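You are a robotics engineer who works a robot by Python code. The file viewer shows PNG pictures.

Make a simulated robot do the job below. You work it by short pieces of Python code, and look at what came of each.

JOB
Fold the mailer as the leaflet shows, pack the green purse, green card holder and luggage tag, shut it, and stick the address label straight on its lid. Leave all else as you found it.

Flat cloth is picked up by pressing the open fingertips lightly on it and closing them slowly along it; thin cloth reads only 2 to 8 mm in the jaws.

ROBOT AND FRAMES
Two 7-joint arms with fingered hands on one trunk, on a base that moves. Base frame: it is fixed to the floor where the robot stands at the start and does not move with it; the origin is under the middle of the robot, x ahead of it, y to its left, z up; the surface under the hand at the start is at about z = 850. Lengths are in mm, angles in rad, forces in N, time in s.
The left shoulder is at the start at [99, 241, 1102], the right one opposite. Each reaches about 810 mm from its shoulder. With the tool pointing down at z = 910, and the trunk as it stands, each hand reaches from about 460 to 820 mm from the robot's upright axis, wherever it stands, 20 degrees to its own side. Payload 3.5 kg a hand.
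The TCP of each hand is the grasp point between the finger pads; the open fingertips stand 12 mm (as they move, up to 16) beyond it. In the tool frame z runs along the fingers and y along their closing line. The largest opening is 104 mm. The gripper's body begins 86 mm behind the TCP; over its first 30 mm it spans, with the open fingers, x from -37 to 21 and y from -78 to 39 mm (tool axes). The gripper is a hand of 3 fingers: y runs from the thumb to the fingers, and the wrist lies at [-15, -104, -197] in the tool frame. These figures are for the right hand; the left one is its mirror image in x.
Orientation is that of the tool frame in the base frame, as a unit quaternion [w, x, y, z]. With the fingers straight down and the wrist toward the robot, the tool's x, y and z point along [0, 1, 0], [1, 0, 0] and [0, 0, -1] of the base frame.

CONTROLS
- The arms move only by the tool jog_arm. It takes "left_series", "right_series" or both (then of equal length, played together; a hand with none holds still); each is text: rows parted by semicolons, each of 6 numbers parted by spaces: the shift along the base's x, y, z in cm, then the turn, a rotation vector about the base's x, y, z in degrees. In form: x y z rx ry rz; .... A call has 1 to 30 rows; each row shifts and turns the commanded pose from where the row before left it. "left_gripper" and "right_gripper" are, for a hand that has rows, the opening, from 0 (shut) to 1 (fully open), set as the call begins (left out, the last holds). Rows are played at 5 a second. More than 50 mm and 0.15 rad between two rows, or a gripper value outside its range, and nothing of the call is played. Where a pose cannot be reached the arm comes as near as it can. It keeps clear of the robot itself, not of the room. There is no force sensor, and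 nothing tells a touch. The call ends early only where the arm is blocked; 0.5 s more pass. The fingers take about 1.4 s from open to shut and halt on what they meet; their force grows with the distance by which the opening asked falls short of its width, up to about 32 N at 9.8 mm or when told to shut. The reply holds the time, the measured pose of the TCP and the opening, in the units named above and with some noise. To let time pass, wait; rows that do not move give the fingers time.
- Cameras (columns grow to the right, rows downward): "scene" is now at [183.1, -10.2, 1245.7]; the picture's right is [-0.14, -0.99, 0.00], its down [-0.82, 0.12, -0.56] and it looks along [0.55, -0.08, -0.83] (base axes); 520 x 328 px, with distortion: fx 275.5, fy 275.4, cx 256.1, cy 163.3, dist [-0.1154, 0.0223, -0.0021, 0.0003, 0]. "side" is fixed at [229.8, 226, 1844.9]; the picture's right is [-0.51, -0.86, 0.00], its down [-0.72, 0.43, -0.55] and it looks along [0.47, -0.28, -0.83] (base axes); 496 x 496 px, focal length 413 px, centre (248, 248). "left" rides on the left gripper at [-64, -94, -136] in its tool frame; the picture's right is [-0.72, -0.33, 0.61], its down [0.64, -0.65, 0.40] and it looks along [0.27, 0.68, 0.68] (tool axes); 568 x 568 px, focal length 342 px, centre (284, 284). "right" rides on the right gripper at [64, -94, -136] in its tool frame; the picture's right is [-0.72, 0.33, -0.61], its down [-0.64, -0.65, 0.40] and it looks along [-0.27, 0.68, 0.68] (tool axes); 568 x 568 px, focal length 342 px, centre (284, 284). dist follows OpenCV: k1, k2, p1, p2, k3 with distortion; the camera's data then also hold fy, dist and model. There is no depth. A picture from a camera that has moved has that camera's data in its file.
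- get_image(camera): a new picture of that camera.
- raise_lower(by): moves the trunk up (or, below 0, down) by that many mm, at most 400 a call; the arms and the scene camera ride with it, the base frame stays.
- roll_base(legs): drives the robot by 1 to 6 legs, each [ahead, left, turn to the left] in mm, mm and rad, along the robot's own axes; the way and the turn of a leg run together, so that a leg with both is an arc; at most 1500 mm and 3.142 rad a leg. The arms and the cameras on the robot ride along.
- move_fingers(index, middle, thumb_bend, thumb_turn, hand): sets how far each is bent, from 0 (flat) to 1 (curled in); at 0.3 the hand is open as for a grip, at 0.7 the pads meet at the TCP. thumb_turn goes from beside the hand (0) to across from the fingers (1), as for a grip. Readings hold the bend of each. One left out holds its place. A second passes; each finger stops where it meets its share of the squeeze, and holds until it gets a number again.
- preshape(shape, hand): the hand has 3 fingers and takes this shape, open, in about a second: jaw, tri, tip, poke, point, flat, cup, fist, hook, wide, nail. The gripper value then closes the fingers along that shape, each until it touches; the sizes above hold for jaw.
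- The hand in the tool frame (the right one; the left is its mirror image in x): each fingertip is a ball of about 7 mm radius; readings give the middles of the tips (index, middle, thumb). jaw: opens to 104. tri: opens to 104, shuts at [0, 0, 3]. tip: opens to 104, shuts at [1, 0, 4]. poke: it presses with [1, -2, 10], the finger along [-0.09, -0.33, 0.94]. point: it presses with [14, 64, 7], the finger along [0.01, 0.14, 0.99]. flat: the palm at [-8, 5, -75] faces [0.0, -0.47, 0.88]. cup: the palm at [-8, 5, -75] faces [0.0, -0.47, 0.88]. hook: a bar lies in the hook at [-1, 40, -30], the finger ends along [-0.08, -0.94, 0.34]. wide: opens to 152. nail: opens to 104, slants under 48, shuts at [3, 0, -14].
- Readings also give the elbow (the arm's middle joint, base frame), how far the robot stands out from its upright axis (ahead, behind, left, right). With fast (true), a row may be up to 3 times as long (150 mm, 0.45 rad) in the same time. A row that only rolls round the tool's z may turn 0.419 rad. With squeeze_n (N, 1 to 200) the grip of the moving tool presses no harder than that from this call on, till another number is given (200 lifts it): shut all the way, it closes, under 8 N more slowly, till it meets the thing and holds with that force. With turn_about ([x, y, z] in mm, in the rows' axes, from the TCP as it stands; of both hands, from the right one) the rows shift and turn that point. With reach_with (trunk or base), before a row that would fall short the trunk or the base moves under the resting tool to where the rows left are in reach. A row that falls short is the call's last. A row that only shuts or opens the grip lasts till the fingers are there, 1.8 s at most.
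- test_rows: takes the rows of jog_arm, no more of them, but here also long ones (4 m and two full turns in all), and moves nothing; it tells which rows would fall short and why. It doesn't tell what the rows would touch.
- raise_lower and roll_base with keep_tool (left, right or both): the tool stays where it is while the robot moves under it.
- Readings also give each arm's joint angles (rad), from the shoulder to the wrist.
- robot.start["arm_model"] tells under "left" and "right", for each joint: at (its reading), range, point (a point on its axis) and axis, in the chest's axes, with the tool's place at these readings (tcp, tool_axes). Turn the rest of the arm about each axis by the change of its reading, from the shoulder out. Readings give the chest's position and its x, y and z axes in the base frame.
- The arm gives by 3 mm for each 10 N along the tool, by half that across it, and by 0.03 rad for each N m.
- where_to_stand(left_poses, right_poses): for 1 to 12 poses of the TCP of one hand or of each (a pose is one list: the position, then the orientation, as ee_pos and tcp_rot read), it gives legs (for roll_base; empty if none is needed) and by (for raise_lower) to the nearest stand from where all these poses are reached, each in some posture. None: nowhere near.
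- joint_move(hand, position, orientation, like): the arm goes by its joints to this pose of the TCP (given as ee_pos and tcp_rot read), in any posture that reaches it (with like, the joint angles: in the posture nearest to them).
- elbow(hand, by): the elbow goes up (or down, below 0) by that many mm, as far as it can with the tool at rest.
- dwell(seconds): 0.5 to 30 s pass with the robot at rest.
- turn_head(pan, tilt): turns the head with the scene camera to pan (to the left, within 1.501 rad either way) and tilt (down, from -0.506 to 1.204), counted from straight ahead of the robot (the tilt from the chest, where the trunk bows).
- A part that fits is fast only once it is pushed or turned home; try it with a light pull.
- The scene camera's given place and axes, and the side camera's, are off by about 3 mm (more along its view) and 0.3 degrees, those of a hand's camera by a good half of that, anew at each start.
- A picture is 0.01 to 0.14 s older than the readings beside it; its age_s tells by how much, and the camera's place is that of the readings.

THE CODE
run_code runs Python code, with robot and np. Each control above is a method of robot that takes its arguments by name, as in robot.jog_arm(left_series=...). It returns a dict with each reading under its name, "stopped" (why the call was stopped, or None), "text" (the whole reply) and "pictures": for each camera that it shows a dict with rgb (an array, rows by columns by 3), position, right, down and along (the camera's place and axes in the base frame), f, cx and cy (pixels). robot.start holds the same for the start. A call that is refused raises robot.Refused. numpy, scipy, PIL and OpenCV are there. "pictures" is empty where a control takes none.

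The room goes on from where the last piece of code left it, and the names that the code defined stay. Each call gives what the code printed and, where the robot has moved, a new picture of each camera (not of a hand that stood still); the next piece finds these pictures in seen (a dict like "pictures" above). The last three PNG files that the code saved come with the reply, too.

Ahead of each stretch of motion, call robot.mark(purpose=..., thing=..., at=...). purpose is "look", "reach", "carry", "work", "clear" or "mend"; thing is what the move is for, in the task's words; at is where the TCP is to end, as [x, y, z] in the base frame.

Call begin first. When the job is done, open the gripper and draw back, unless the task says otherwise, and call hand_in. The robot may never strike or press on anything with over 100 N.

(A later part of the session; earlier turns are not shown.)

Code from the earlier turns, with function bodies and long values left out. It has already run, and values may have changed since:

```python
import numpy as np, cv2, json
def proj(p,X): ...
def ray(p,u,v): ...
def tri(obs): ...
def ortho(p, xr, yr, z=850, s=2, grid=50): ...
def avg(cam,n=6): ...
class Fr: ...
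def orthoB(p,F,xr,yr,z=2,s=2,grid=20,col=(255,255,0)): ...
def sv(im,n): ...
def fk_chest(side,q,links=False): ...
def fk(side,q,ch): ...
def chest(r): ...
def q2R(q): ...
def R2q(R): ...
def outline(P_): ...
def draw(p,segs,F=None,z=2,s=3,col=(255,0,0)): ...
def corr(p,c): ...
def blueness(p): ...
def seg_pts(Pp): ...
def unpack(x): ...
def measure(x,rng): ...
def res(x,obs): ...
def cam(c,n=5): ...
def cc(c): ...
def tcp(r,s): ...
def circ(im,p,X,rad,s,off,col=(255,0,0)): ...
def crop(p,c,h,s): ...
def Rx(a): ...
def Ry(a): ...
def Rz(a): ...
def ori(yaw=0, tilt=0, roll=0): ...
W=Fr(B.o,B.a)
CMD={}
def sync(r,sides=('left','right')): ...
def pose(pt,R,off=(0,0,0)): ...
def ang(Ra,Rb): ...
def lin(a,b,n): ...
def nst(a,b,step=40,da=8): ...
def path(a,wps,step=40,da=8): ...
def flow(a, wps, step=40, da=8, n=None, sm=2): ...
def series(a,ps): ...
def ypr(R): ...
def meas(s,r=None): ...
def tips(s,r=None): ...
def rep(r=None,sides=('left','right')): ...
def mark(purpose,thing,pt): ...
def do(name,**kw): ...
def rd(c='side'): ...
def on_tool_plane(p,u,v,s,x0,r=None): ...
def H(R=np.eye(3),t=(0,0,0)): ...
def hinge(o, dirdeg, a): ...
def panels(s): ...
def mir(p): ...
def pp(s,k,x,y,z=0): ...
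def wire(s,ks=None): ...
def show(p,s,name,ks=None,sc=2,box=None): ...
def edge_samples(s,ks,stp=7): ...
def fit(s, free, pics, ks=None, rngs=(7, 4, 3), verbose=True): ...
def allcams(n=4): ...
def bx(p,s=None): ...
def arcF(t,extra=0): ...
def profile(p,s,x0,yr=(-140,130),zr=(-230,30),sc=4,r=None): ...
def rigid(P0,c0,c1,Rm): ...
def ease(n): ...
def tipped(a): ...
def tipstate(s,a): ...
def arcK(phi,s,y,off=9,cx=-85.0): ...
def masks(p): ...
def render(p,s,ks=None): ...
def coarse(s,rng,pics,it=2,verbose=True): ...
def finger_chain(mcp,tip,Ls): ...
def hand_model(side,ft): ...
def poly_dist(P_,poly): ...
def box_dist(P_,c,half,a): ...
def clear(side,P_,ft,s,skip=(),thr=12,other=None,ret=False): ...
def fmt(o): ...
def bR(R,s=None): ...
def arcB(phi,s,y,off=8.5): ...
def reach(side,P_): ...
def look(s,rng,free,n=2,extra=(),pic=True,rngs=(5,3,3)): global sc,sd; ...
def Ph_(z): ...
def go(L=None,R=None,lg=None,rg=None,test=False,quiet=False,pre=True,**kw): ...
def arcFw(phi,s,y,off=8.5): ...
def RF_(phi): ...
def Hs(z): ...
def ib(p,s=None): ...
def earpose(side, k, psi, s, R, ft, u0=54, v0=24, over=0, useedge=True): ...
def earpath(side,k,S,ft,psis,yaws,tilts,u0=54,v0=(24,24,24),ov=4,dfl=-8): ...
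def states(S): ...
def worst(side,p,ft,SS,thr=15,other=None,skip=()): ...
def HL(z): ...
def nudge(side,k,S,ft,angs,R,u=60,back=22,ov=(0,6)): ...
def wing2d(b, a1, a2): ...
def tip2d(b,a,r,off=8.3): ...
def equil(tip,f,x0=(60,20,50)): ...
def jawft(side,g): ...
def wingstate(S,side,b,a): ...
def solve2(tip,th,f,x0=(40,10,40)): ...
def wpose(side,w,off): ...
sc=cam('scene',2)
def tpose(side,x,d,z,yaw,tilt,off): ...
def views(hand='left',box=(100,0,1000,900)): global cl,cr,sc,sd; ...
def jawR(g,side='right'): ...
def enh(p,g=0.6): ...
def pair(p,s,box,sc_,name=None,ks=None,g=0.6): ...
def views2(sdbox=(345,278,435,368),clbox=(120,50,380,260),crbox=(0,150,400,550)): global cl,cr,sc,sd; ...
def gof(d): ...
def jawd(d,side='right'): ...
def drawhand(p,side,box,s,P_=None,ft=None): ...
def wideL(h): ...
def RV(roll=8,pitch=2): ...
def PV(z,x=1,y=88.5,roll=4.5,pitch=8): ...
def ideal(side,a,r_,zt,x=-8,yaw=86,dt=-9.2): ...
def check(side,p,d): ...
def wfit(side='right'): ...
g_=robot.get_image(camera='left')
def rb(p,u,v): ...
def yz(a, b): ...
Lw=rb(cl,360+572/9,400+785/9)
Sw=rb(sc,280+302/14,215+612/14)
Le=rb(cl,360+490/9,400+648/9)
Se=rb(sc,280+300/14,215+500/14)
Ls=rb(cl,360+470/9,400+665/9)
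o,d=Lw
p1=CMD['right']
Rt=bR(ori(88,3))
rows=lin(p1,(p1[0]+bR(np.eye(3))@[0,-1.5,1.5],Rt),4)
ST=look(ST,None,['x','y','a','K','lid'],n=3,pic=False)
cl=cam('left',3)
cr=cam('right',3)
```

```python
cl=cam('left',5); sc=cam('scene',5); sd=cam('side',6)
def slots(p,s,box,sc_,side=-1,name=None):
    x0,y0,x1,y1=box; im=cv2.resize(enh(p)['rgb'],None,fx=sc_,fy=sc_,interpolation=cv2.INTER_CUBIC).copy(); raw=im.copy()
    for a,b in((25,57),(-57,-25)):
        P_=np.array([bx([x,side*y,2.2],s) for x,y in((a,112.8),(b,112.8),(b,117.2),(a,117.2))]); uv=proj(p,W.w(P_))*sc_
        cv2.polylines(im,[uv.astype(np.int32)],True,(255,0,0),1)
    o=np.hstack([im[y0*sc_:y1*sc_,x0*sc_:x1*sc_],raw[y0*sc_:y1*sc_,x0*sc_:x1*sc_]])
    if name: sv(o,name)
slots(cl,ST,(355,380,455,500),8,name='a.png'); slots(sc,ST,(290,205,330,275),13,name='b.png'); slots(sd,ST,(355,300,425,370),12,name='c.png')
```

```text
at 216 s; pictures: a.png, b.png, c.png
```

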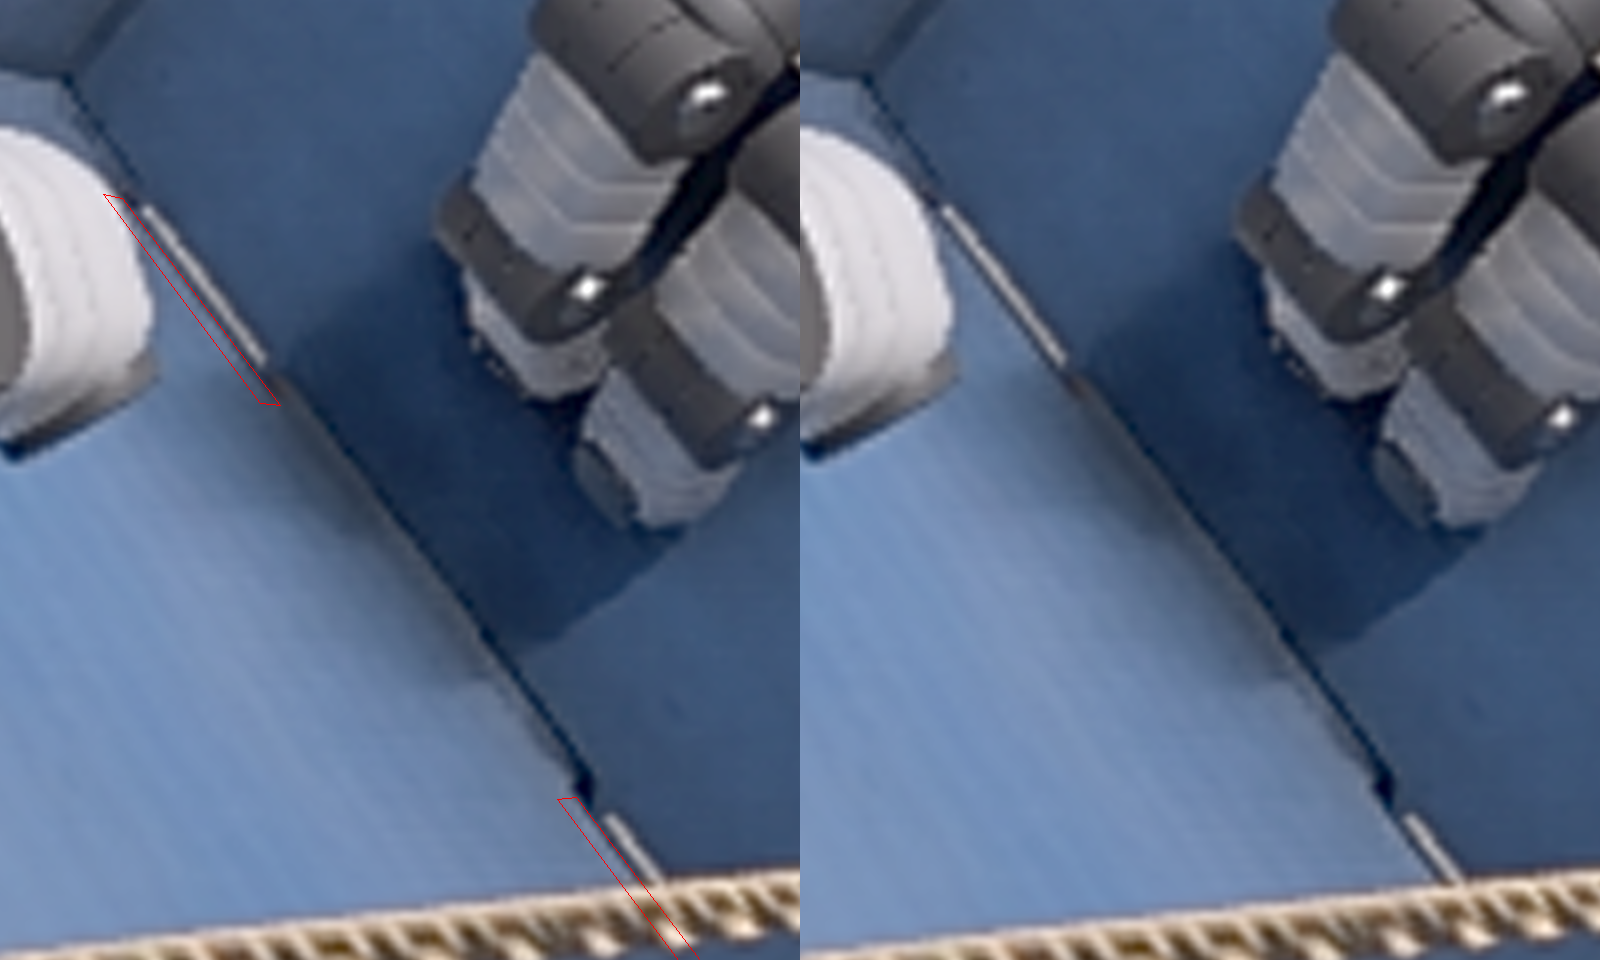

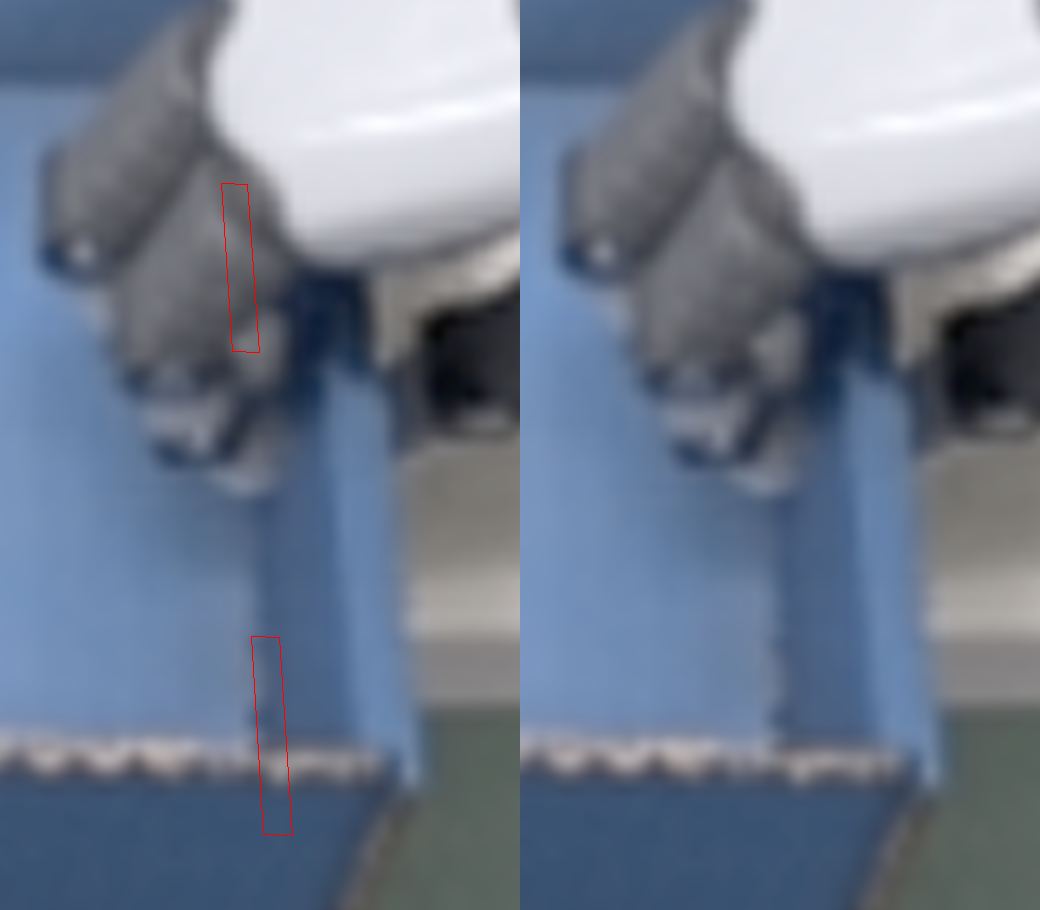

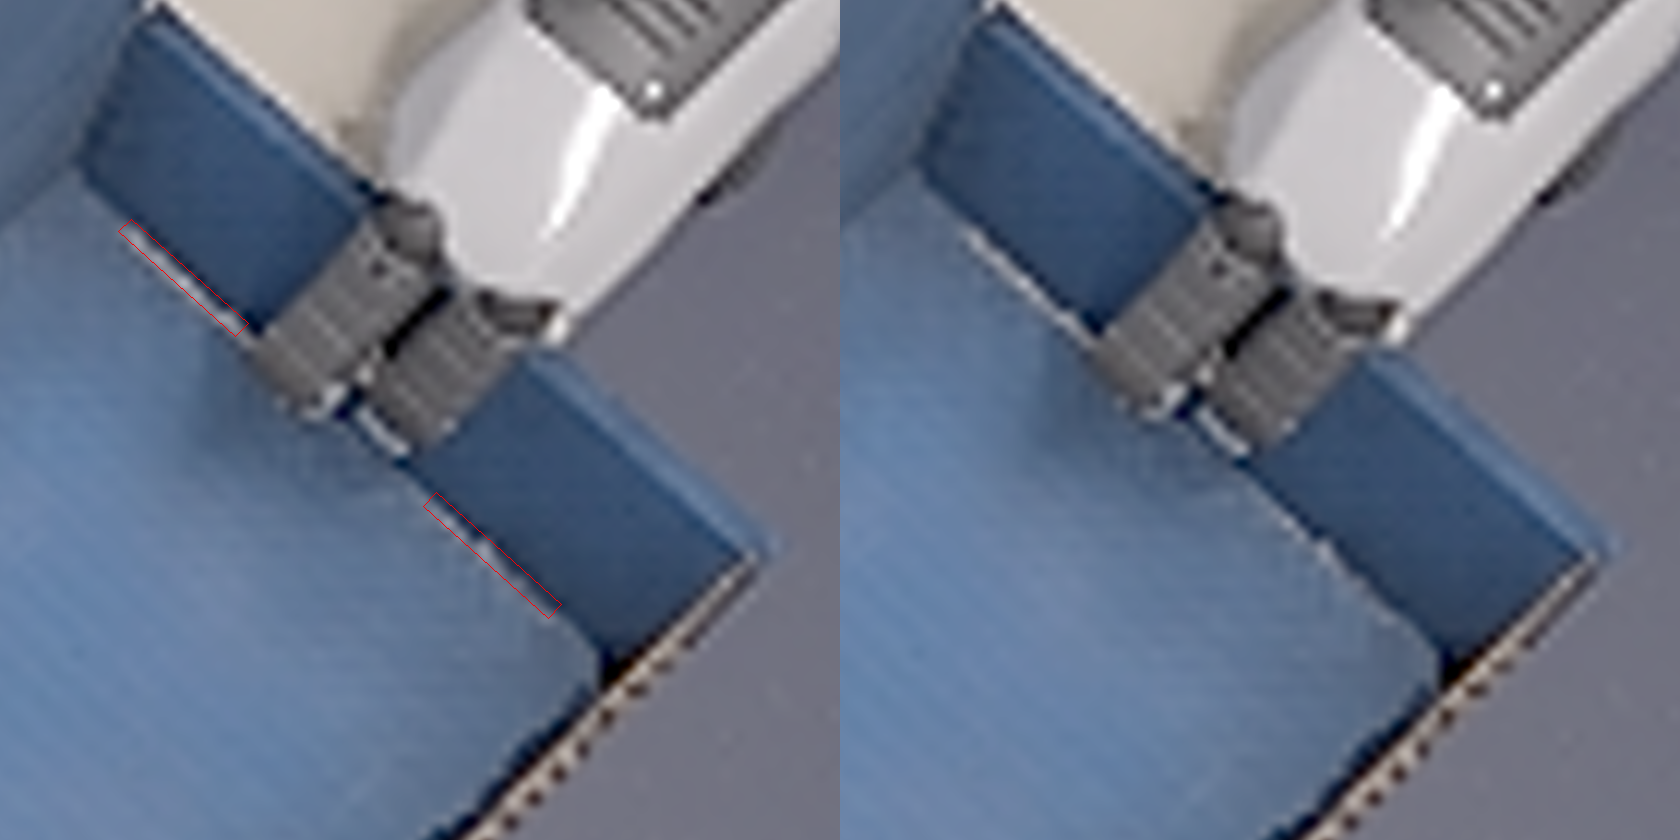

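```python
p1=CMD['right']; piv=tips('right').mean(0)
Rt=bR(ori(88,-7)); pD=rigid(p1,piv,piv+[0,0,-7],Rt@p1[1].T)
rows=lin(p1,pD,4)
mark('work','mailer right inner wall',rows[-1][0])
r=go(R=rows+[rows[-1]]); print(ib(tips('right')).round(1).tolist()); print([l for l in r['text'].split('\n') if 'click' in l.lower() or 'hear' in l.lower()])
ST=look(ST,None,['x','y','a','K','lid'],n=3,pic=False)
cl=cam('left',5); sd=cam('side',5); cr=cam('right',3)
slots(cl,ST,(355,380,455,500),8,name='a.png'); slots(sd,ST,(355,300,425,370),12,name='b.png'); pair(cr,ST,(80,170,450,500),2,'c.png',ks=['base','iR','sR','oR'])
```

```text
right T [-194.5 -112.3   37.9] ypr [84.6 -6.8  0. ] err [ 0.8 -1.4  5.1] aerr [ 0.2  0.  -0.3] gap 15.4 bend [0.66, 0.64, 0.72, 1.0]
   tips [[-198.0, -97.3, 34.0], [-182.0, -97.7, 33.8], [-194.4, -115.6, 37.8]] q [2.061, 0.527, -2.499, 1.965, -1.101, 0.29, 2.56]
[[-11.1, -108.9, 34.0], [4.9, -108.4, 33.8], [-6.5, -127.0, 37.8]]
[]
272 medres 0.29 {'x': '-181.6+-0.4', 'y': '10.8+-0.2', 'a': '-3.3+-0.1', 'K': '88.8+-0.5', 'lid': '-1.0+-0.6'}
at 217 s; pictures: scene, right, side, a.png, b.png, c.png
```

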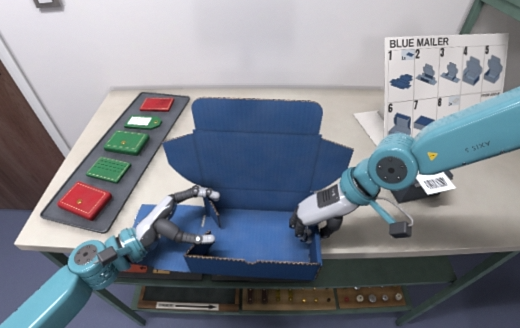

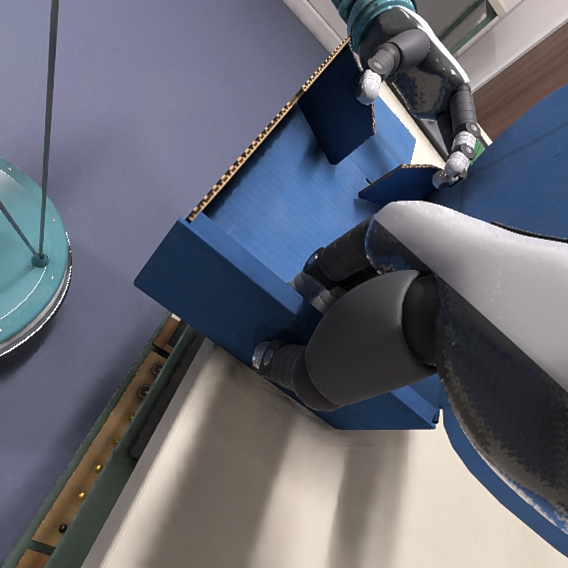

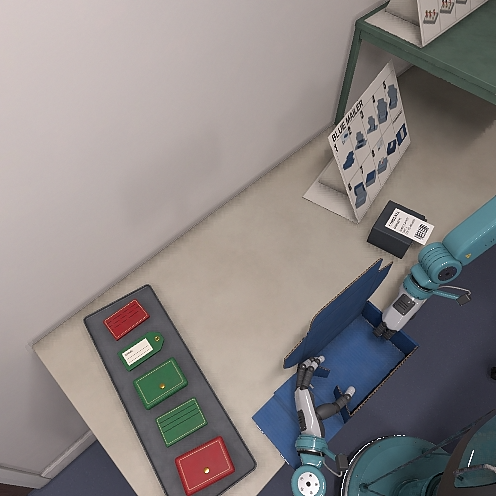

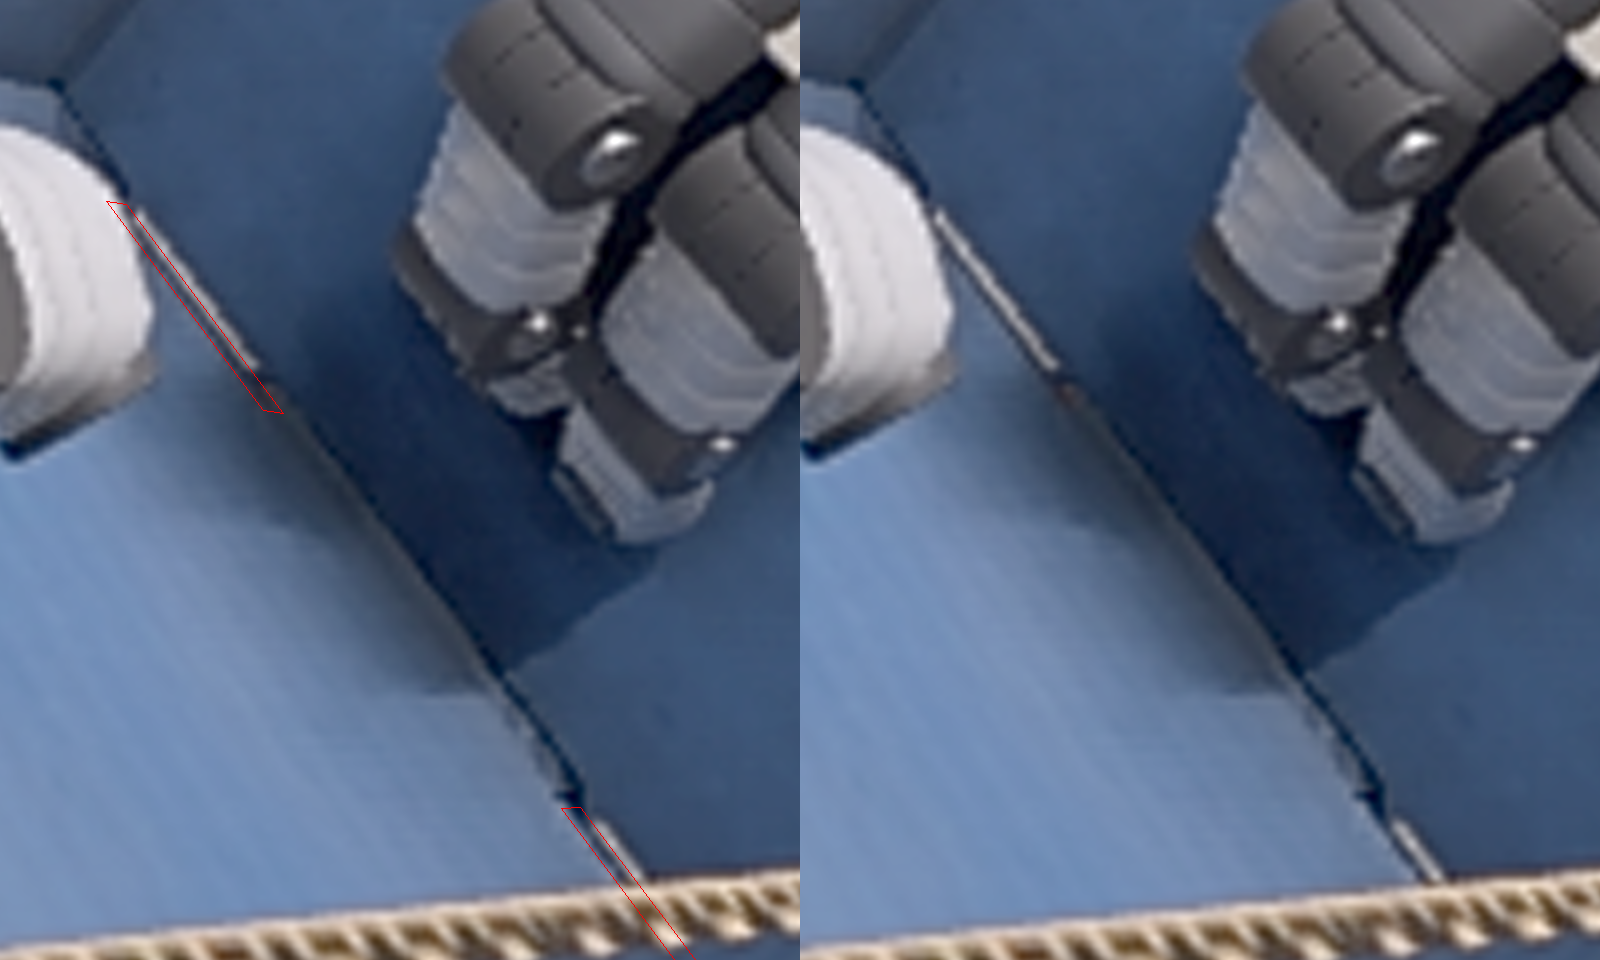

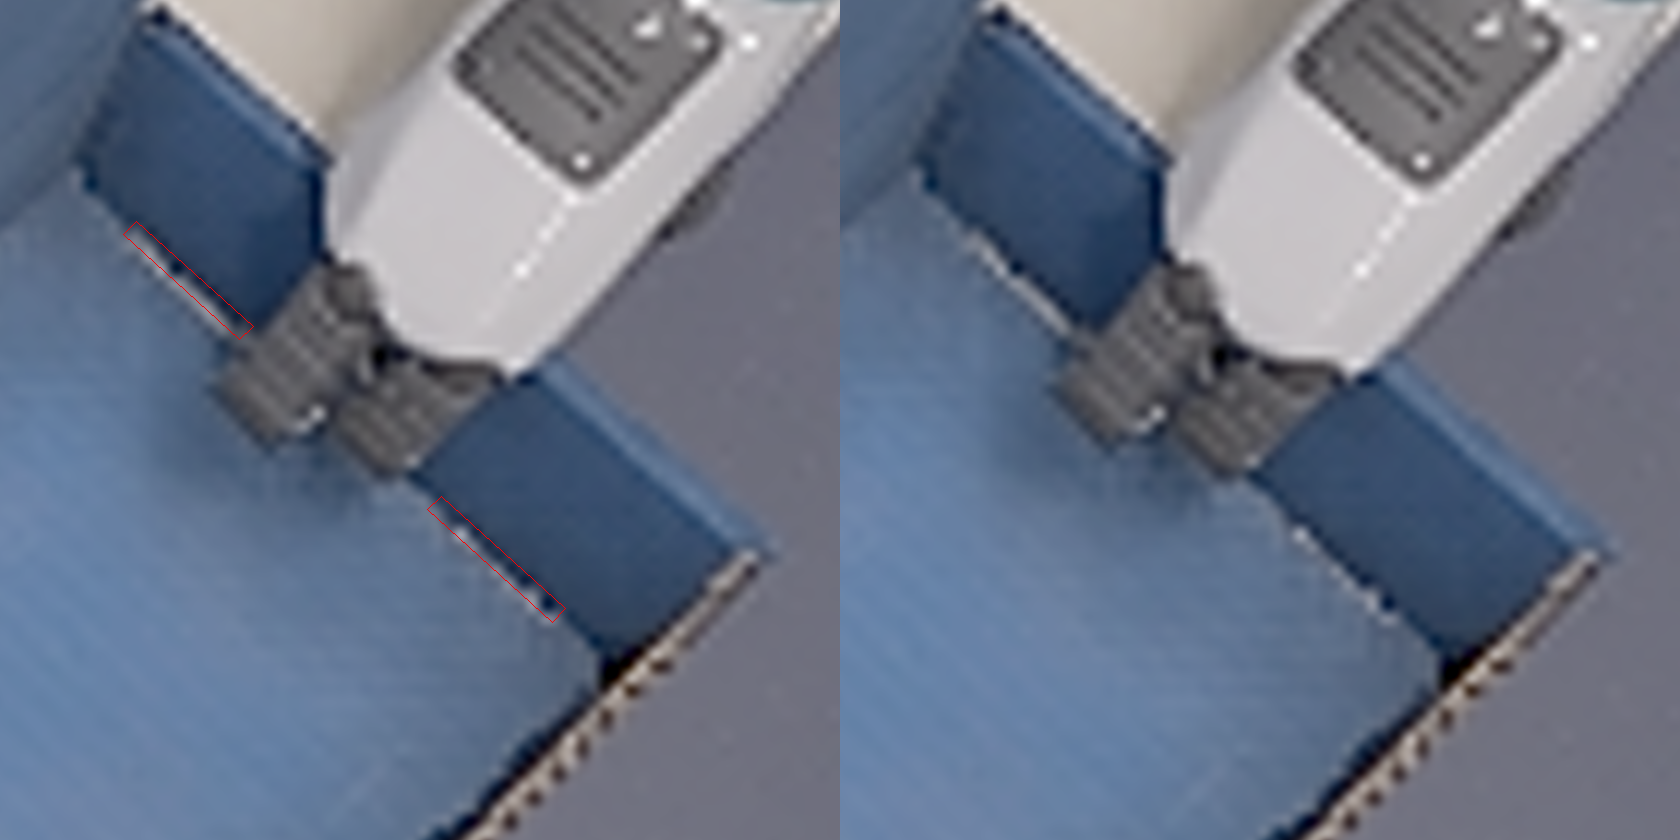

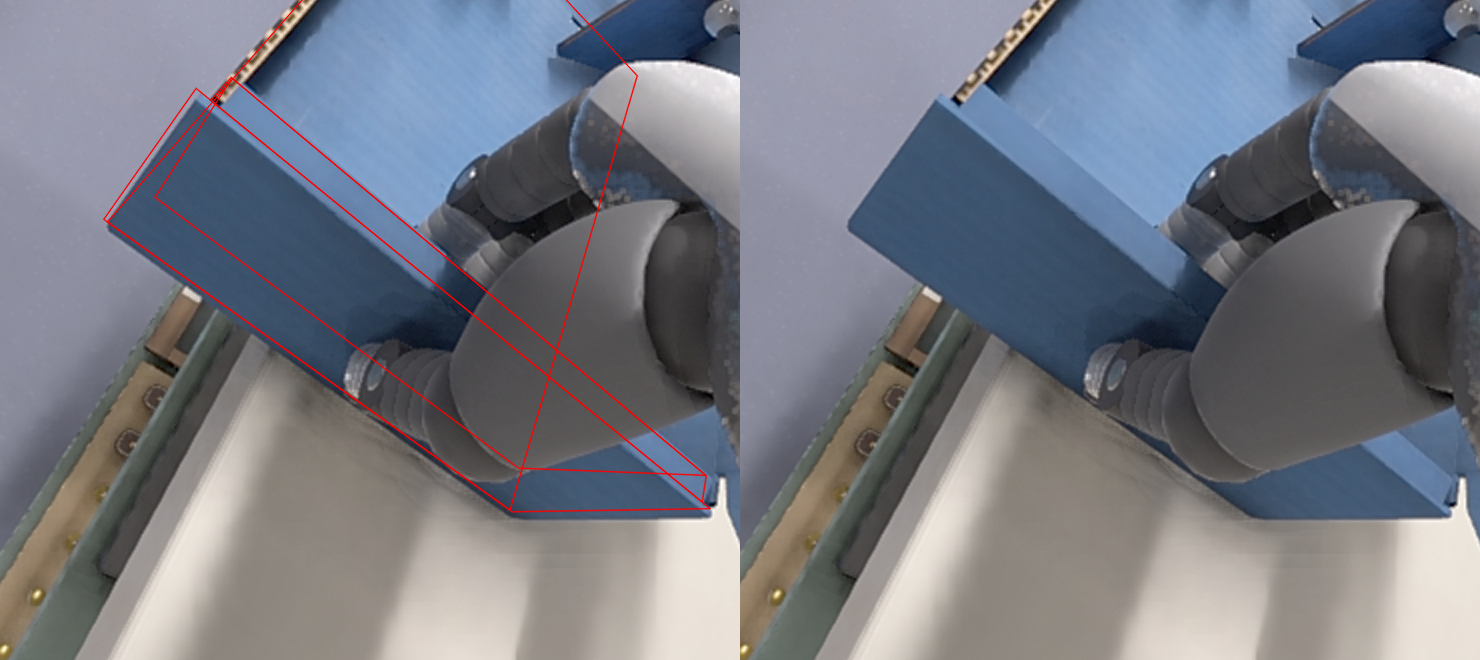

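```python
cl0=cl
mark('work','mailer right inner wall',CMD['right'][0])
r=go(R=[CMD['right']]*2,rg=gof(36)); print(ib(tips('right')).round(1).tolist())
ST=look(ST,None,['x','y','a','K','lid'],n=3,pic=False)
cl=cam('left',5); sd=cam('side',5); cr=cam('right',3)
slots(cl,ST,(355,380,455,500),8,name='a.png'); slots(sd,ST,(355,300,425,370),12,name='b.png'); pair(cr,ST,(80,170,450,500),2,'c.png',ks=['base','iR','sR','oR'])
```

```text
right T [-194.4 -110.7   35.9] ypr [84.7 -6.9  0.1] err [0.9 0.2 3.1] aerr [ 0.1  0.  -0.1] gap 21.8 bend [0.63, 0.63, 0.63, 1.0]
   tips [[-197.8, -94.0, 31.3], [-181.9, -95.3, 30.5], [-195.7, -126.0, 35.6]] q [2.059, 0.515, -2.505, 1.962, -1.103, 0.281, 2.569]
[[-10.0, -105.5, 31.3], [6.0, -105.9, 30.5], [-6.1, -137.3, 35.6]]
272 medres 0.29 {'x': '-181.6+-0.4', 'y': '10.6+-0.2', 'a': '-3.3+-0.1', 'K': '89.0+-0.5', 'lid': '-1.1+-0.6'}
at 218 s; pictures: scene, right, side, a.png, b.png, c.png
```

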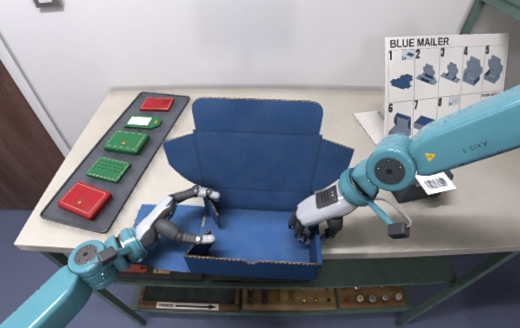

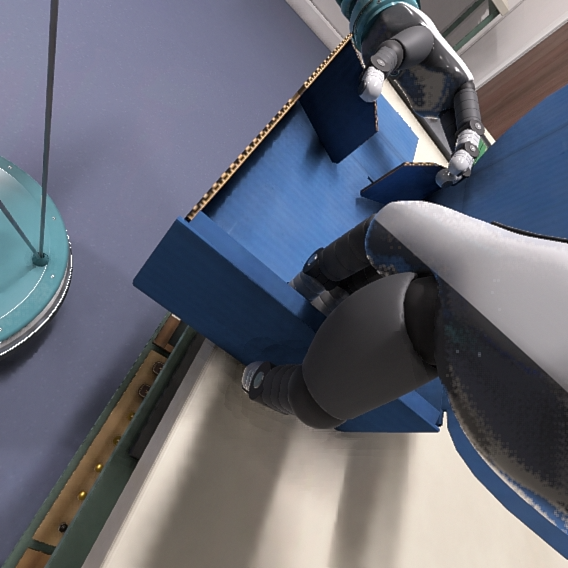

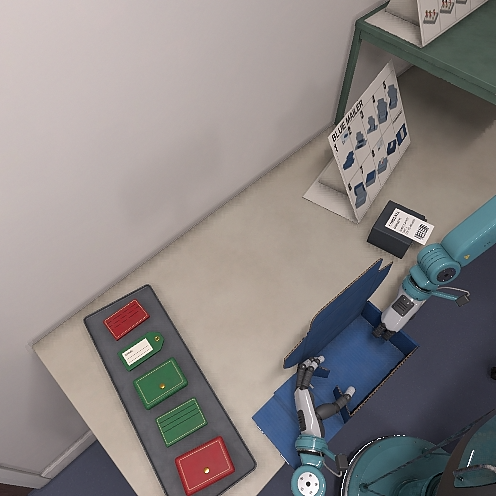

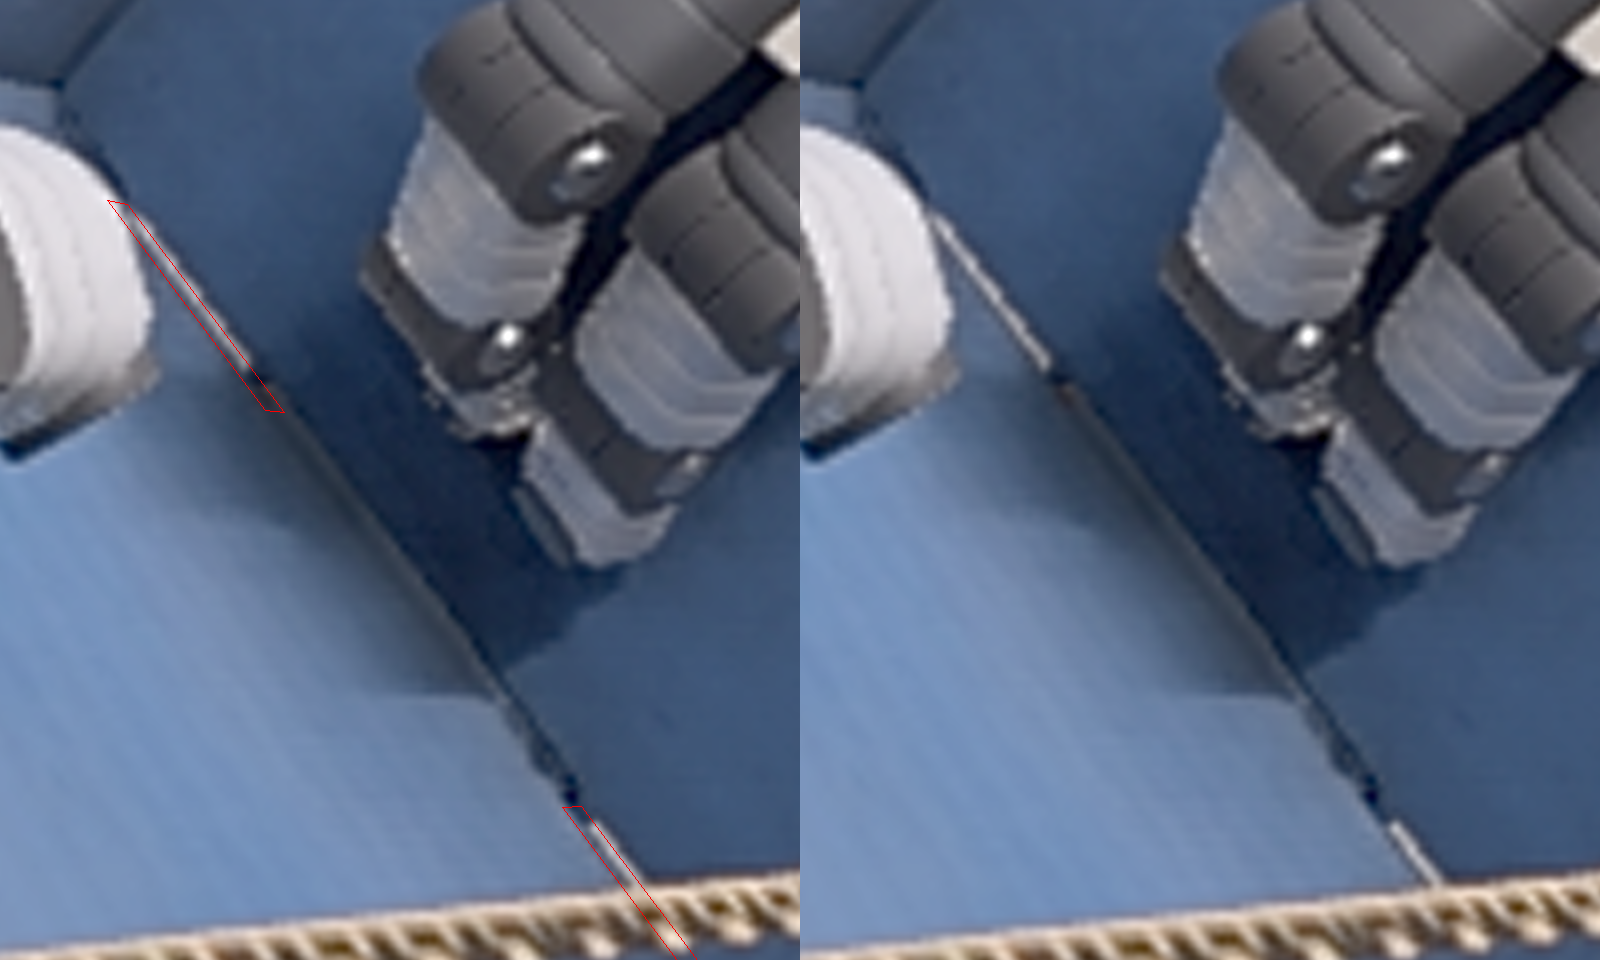

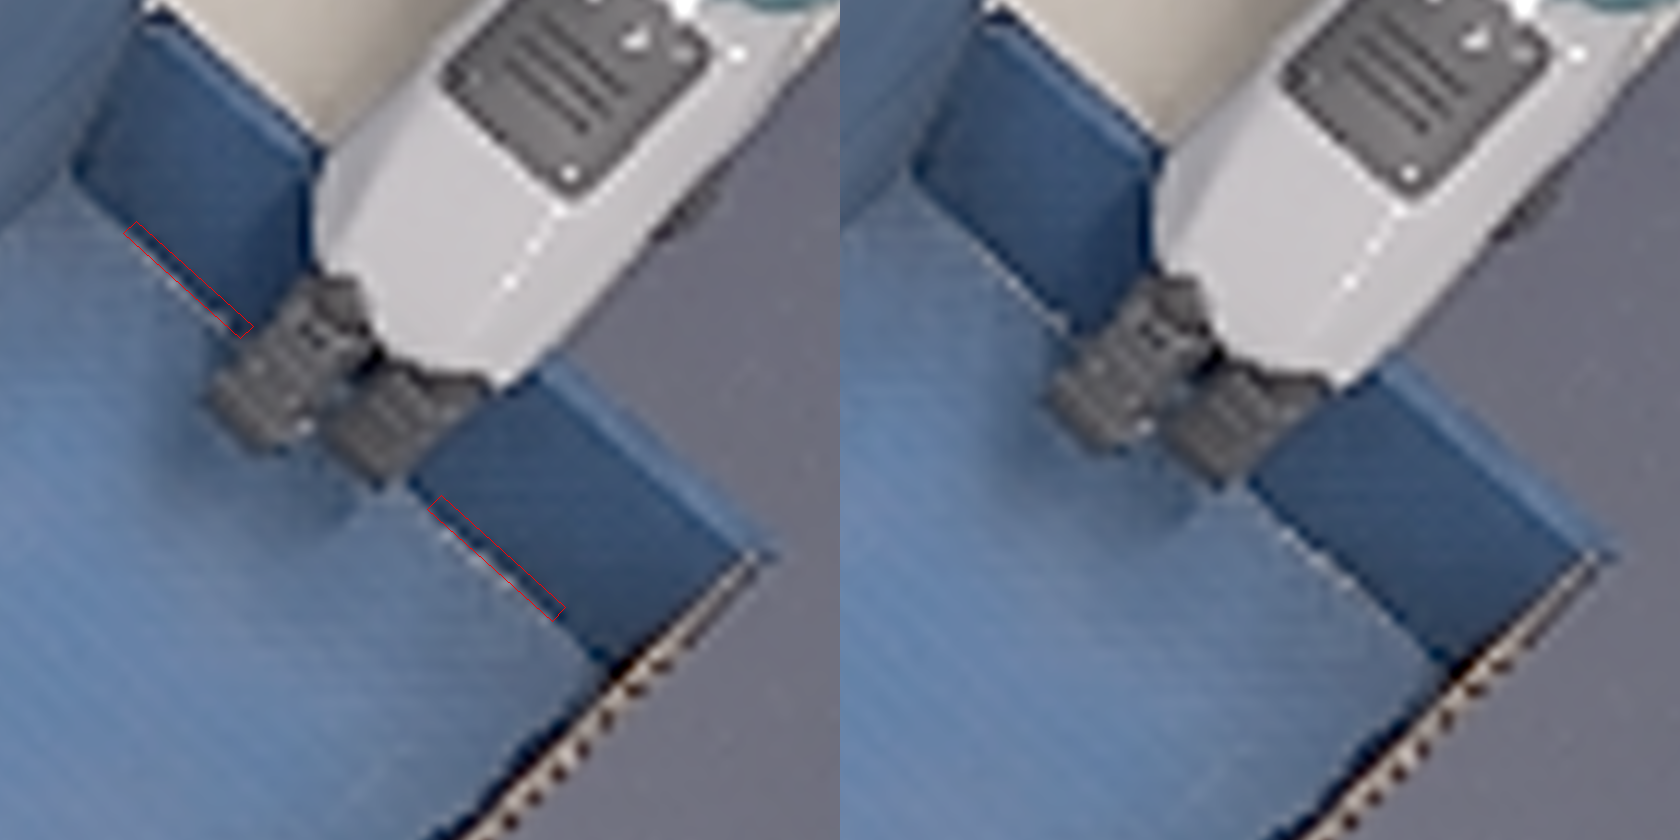

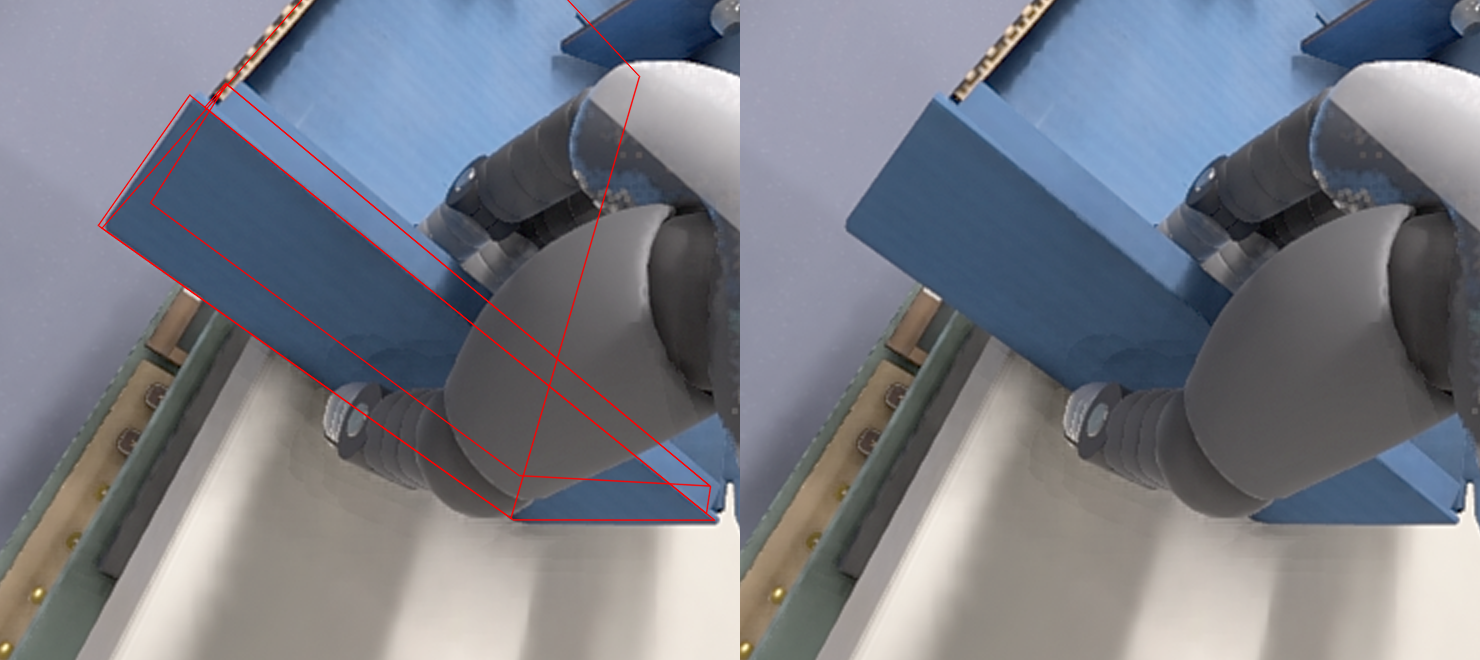

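```python
p=(CMD['right'][0]+bR(np.eye(3))@[0,3,2],CMD['right'][1])
mark('clear','mailer right inner wall',p[0])
r=go(R=[p]*2,rg=gof(50)); print(ib(tips('right')).round(1).tolist())
cl=cam('left',5); sd=cam('side',5); sc=cam('scene',5)
slots(cl,ST,(355,380,455,500),8,name='a.png'); slots(sd,ST,(355,300,425,370),12,name='b.png'); slots(sc,ST,(290,205,330,275),13,name='c.png')
```

```text
right T [-194.6 -109.2   37.9] ypr [84.7 -7.   0.1] err [ 0.6 -1.3  3.1] aerr [-0.   0.1 -0.1] gap 38.3 bend [0.55, 0.55, 0.55, 1.0]
   tips [[-197.7, -83.5, 30.9], [-181.3, -84.8, 30.7], [-196.2, -136.4, 37.7]] q [2.063, 0.51, -2.503, 1.96, -1.1, 0.283, 2.573]
[[-10.6, -94.9, 30.9], [5.9, -95.3, 30.7], [-6.0, -147.6, 37.7]]
at 219 s; pictures: scene, right, side, a.png, b.png, c.png
```

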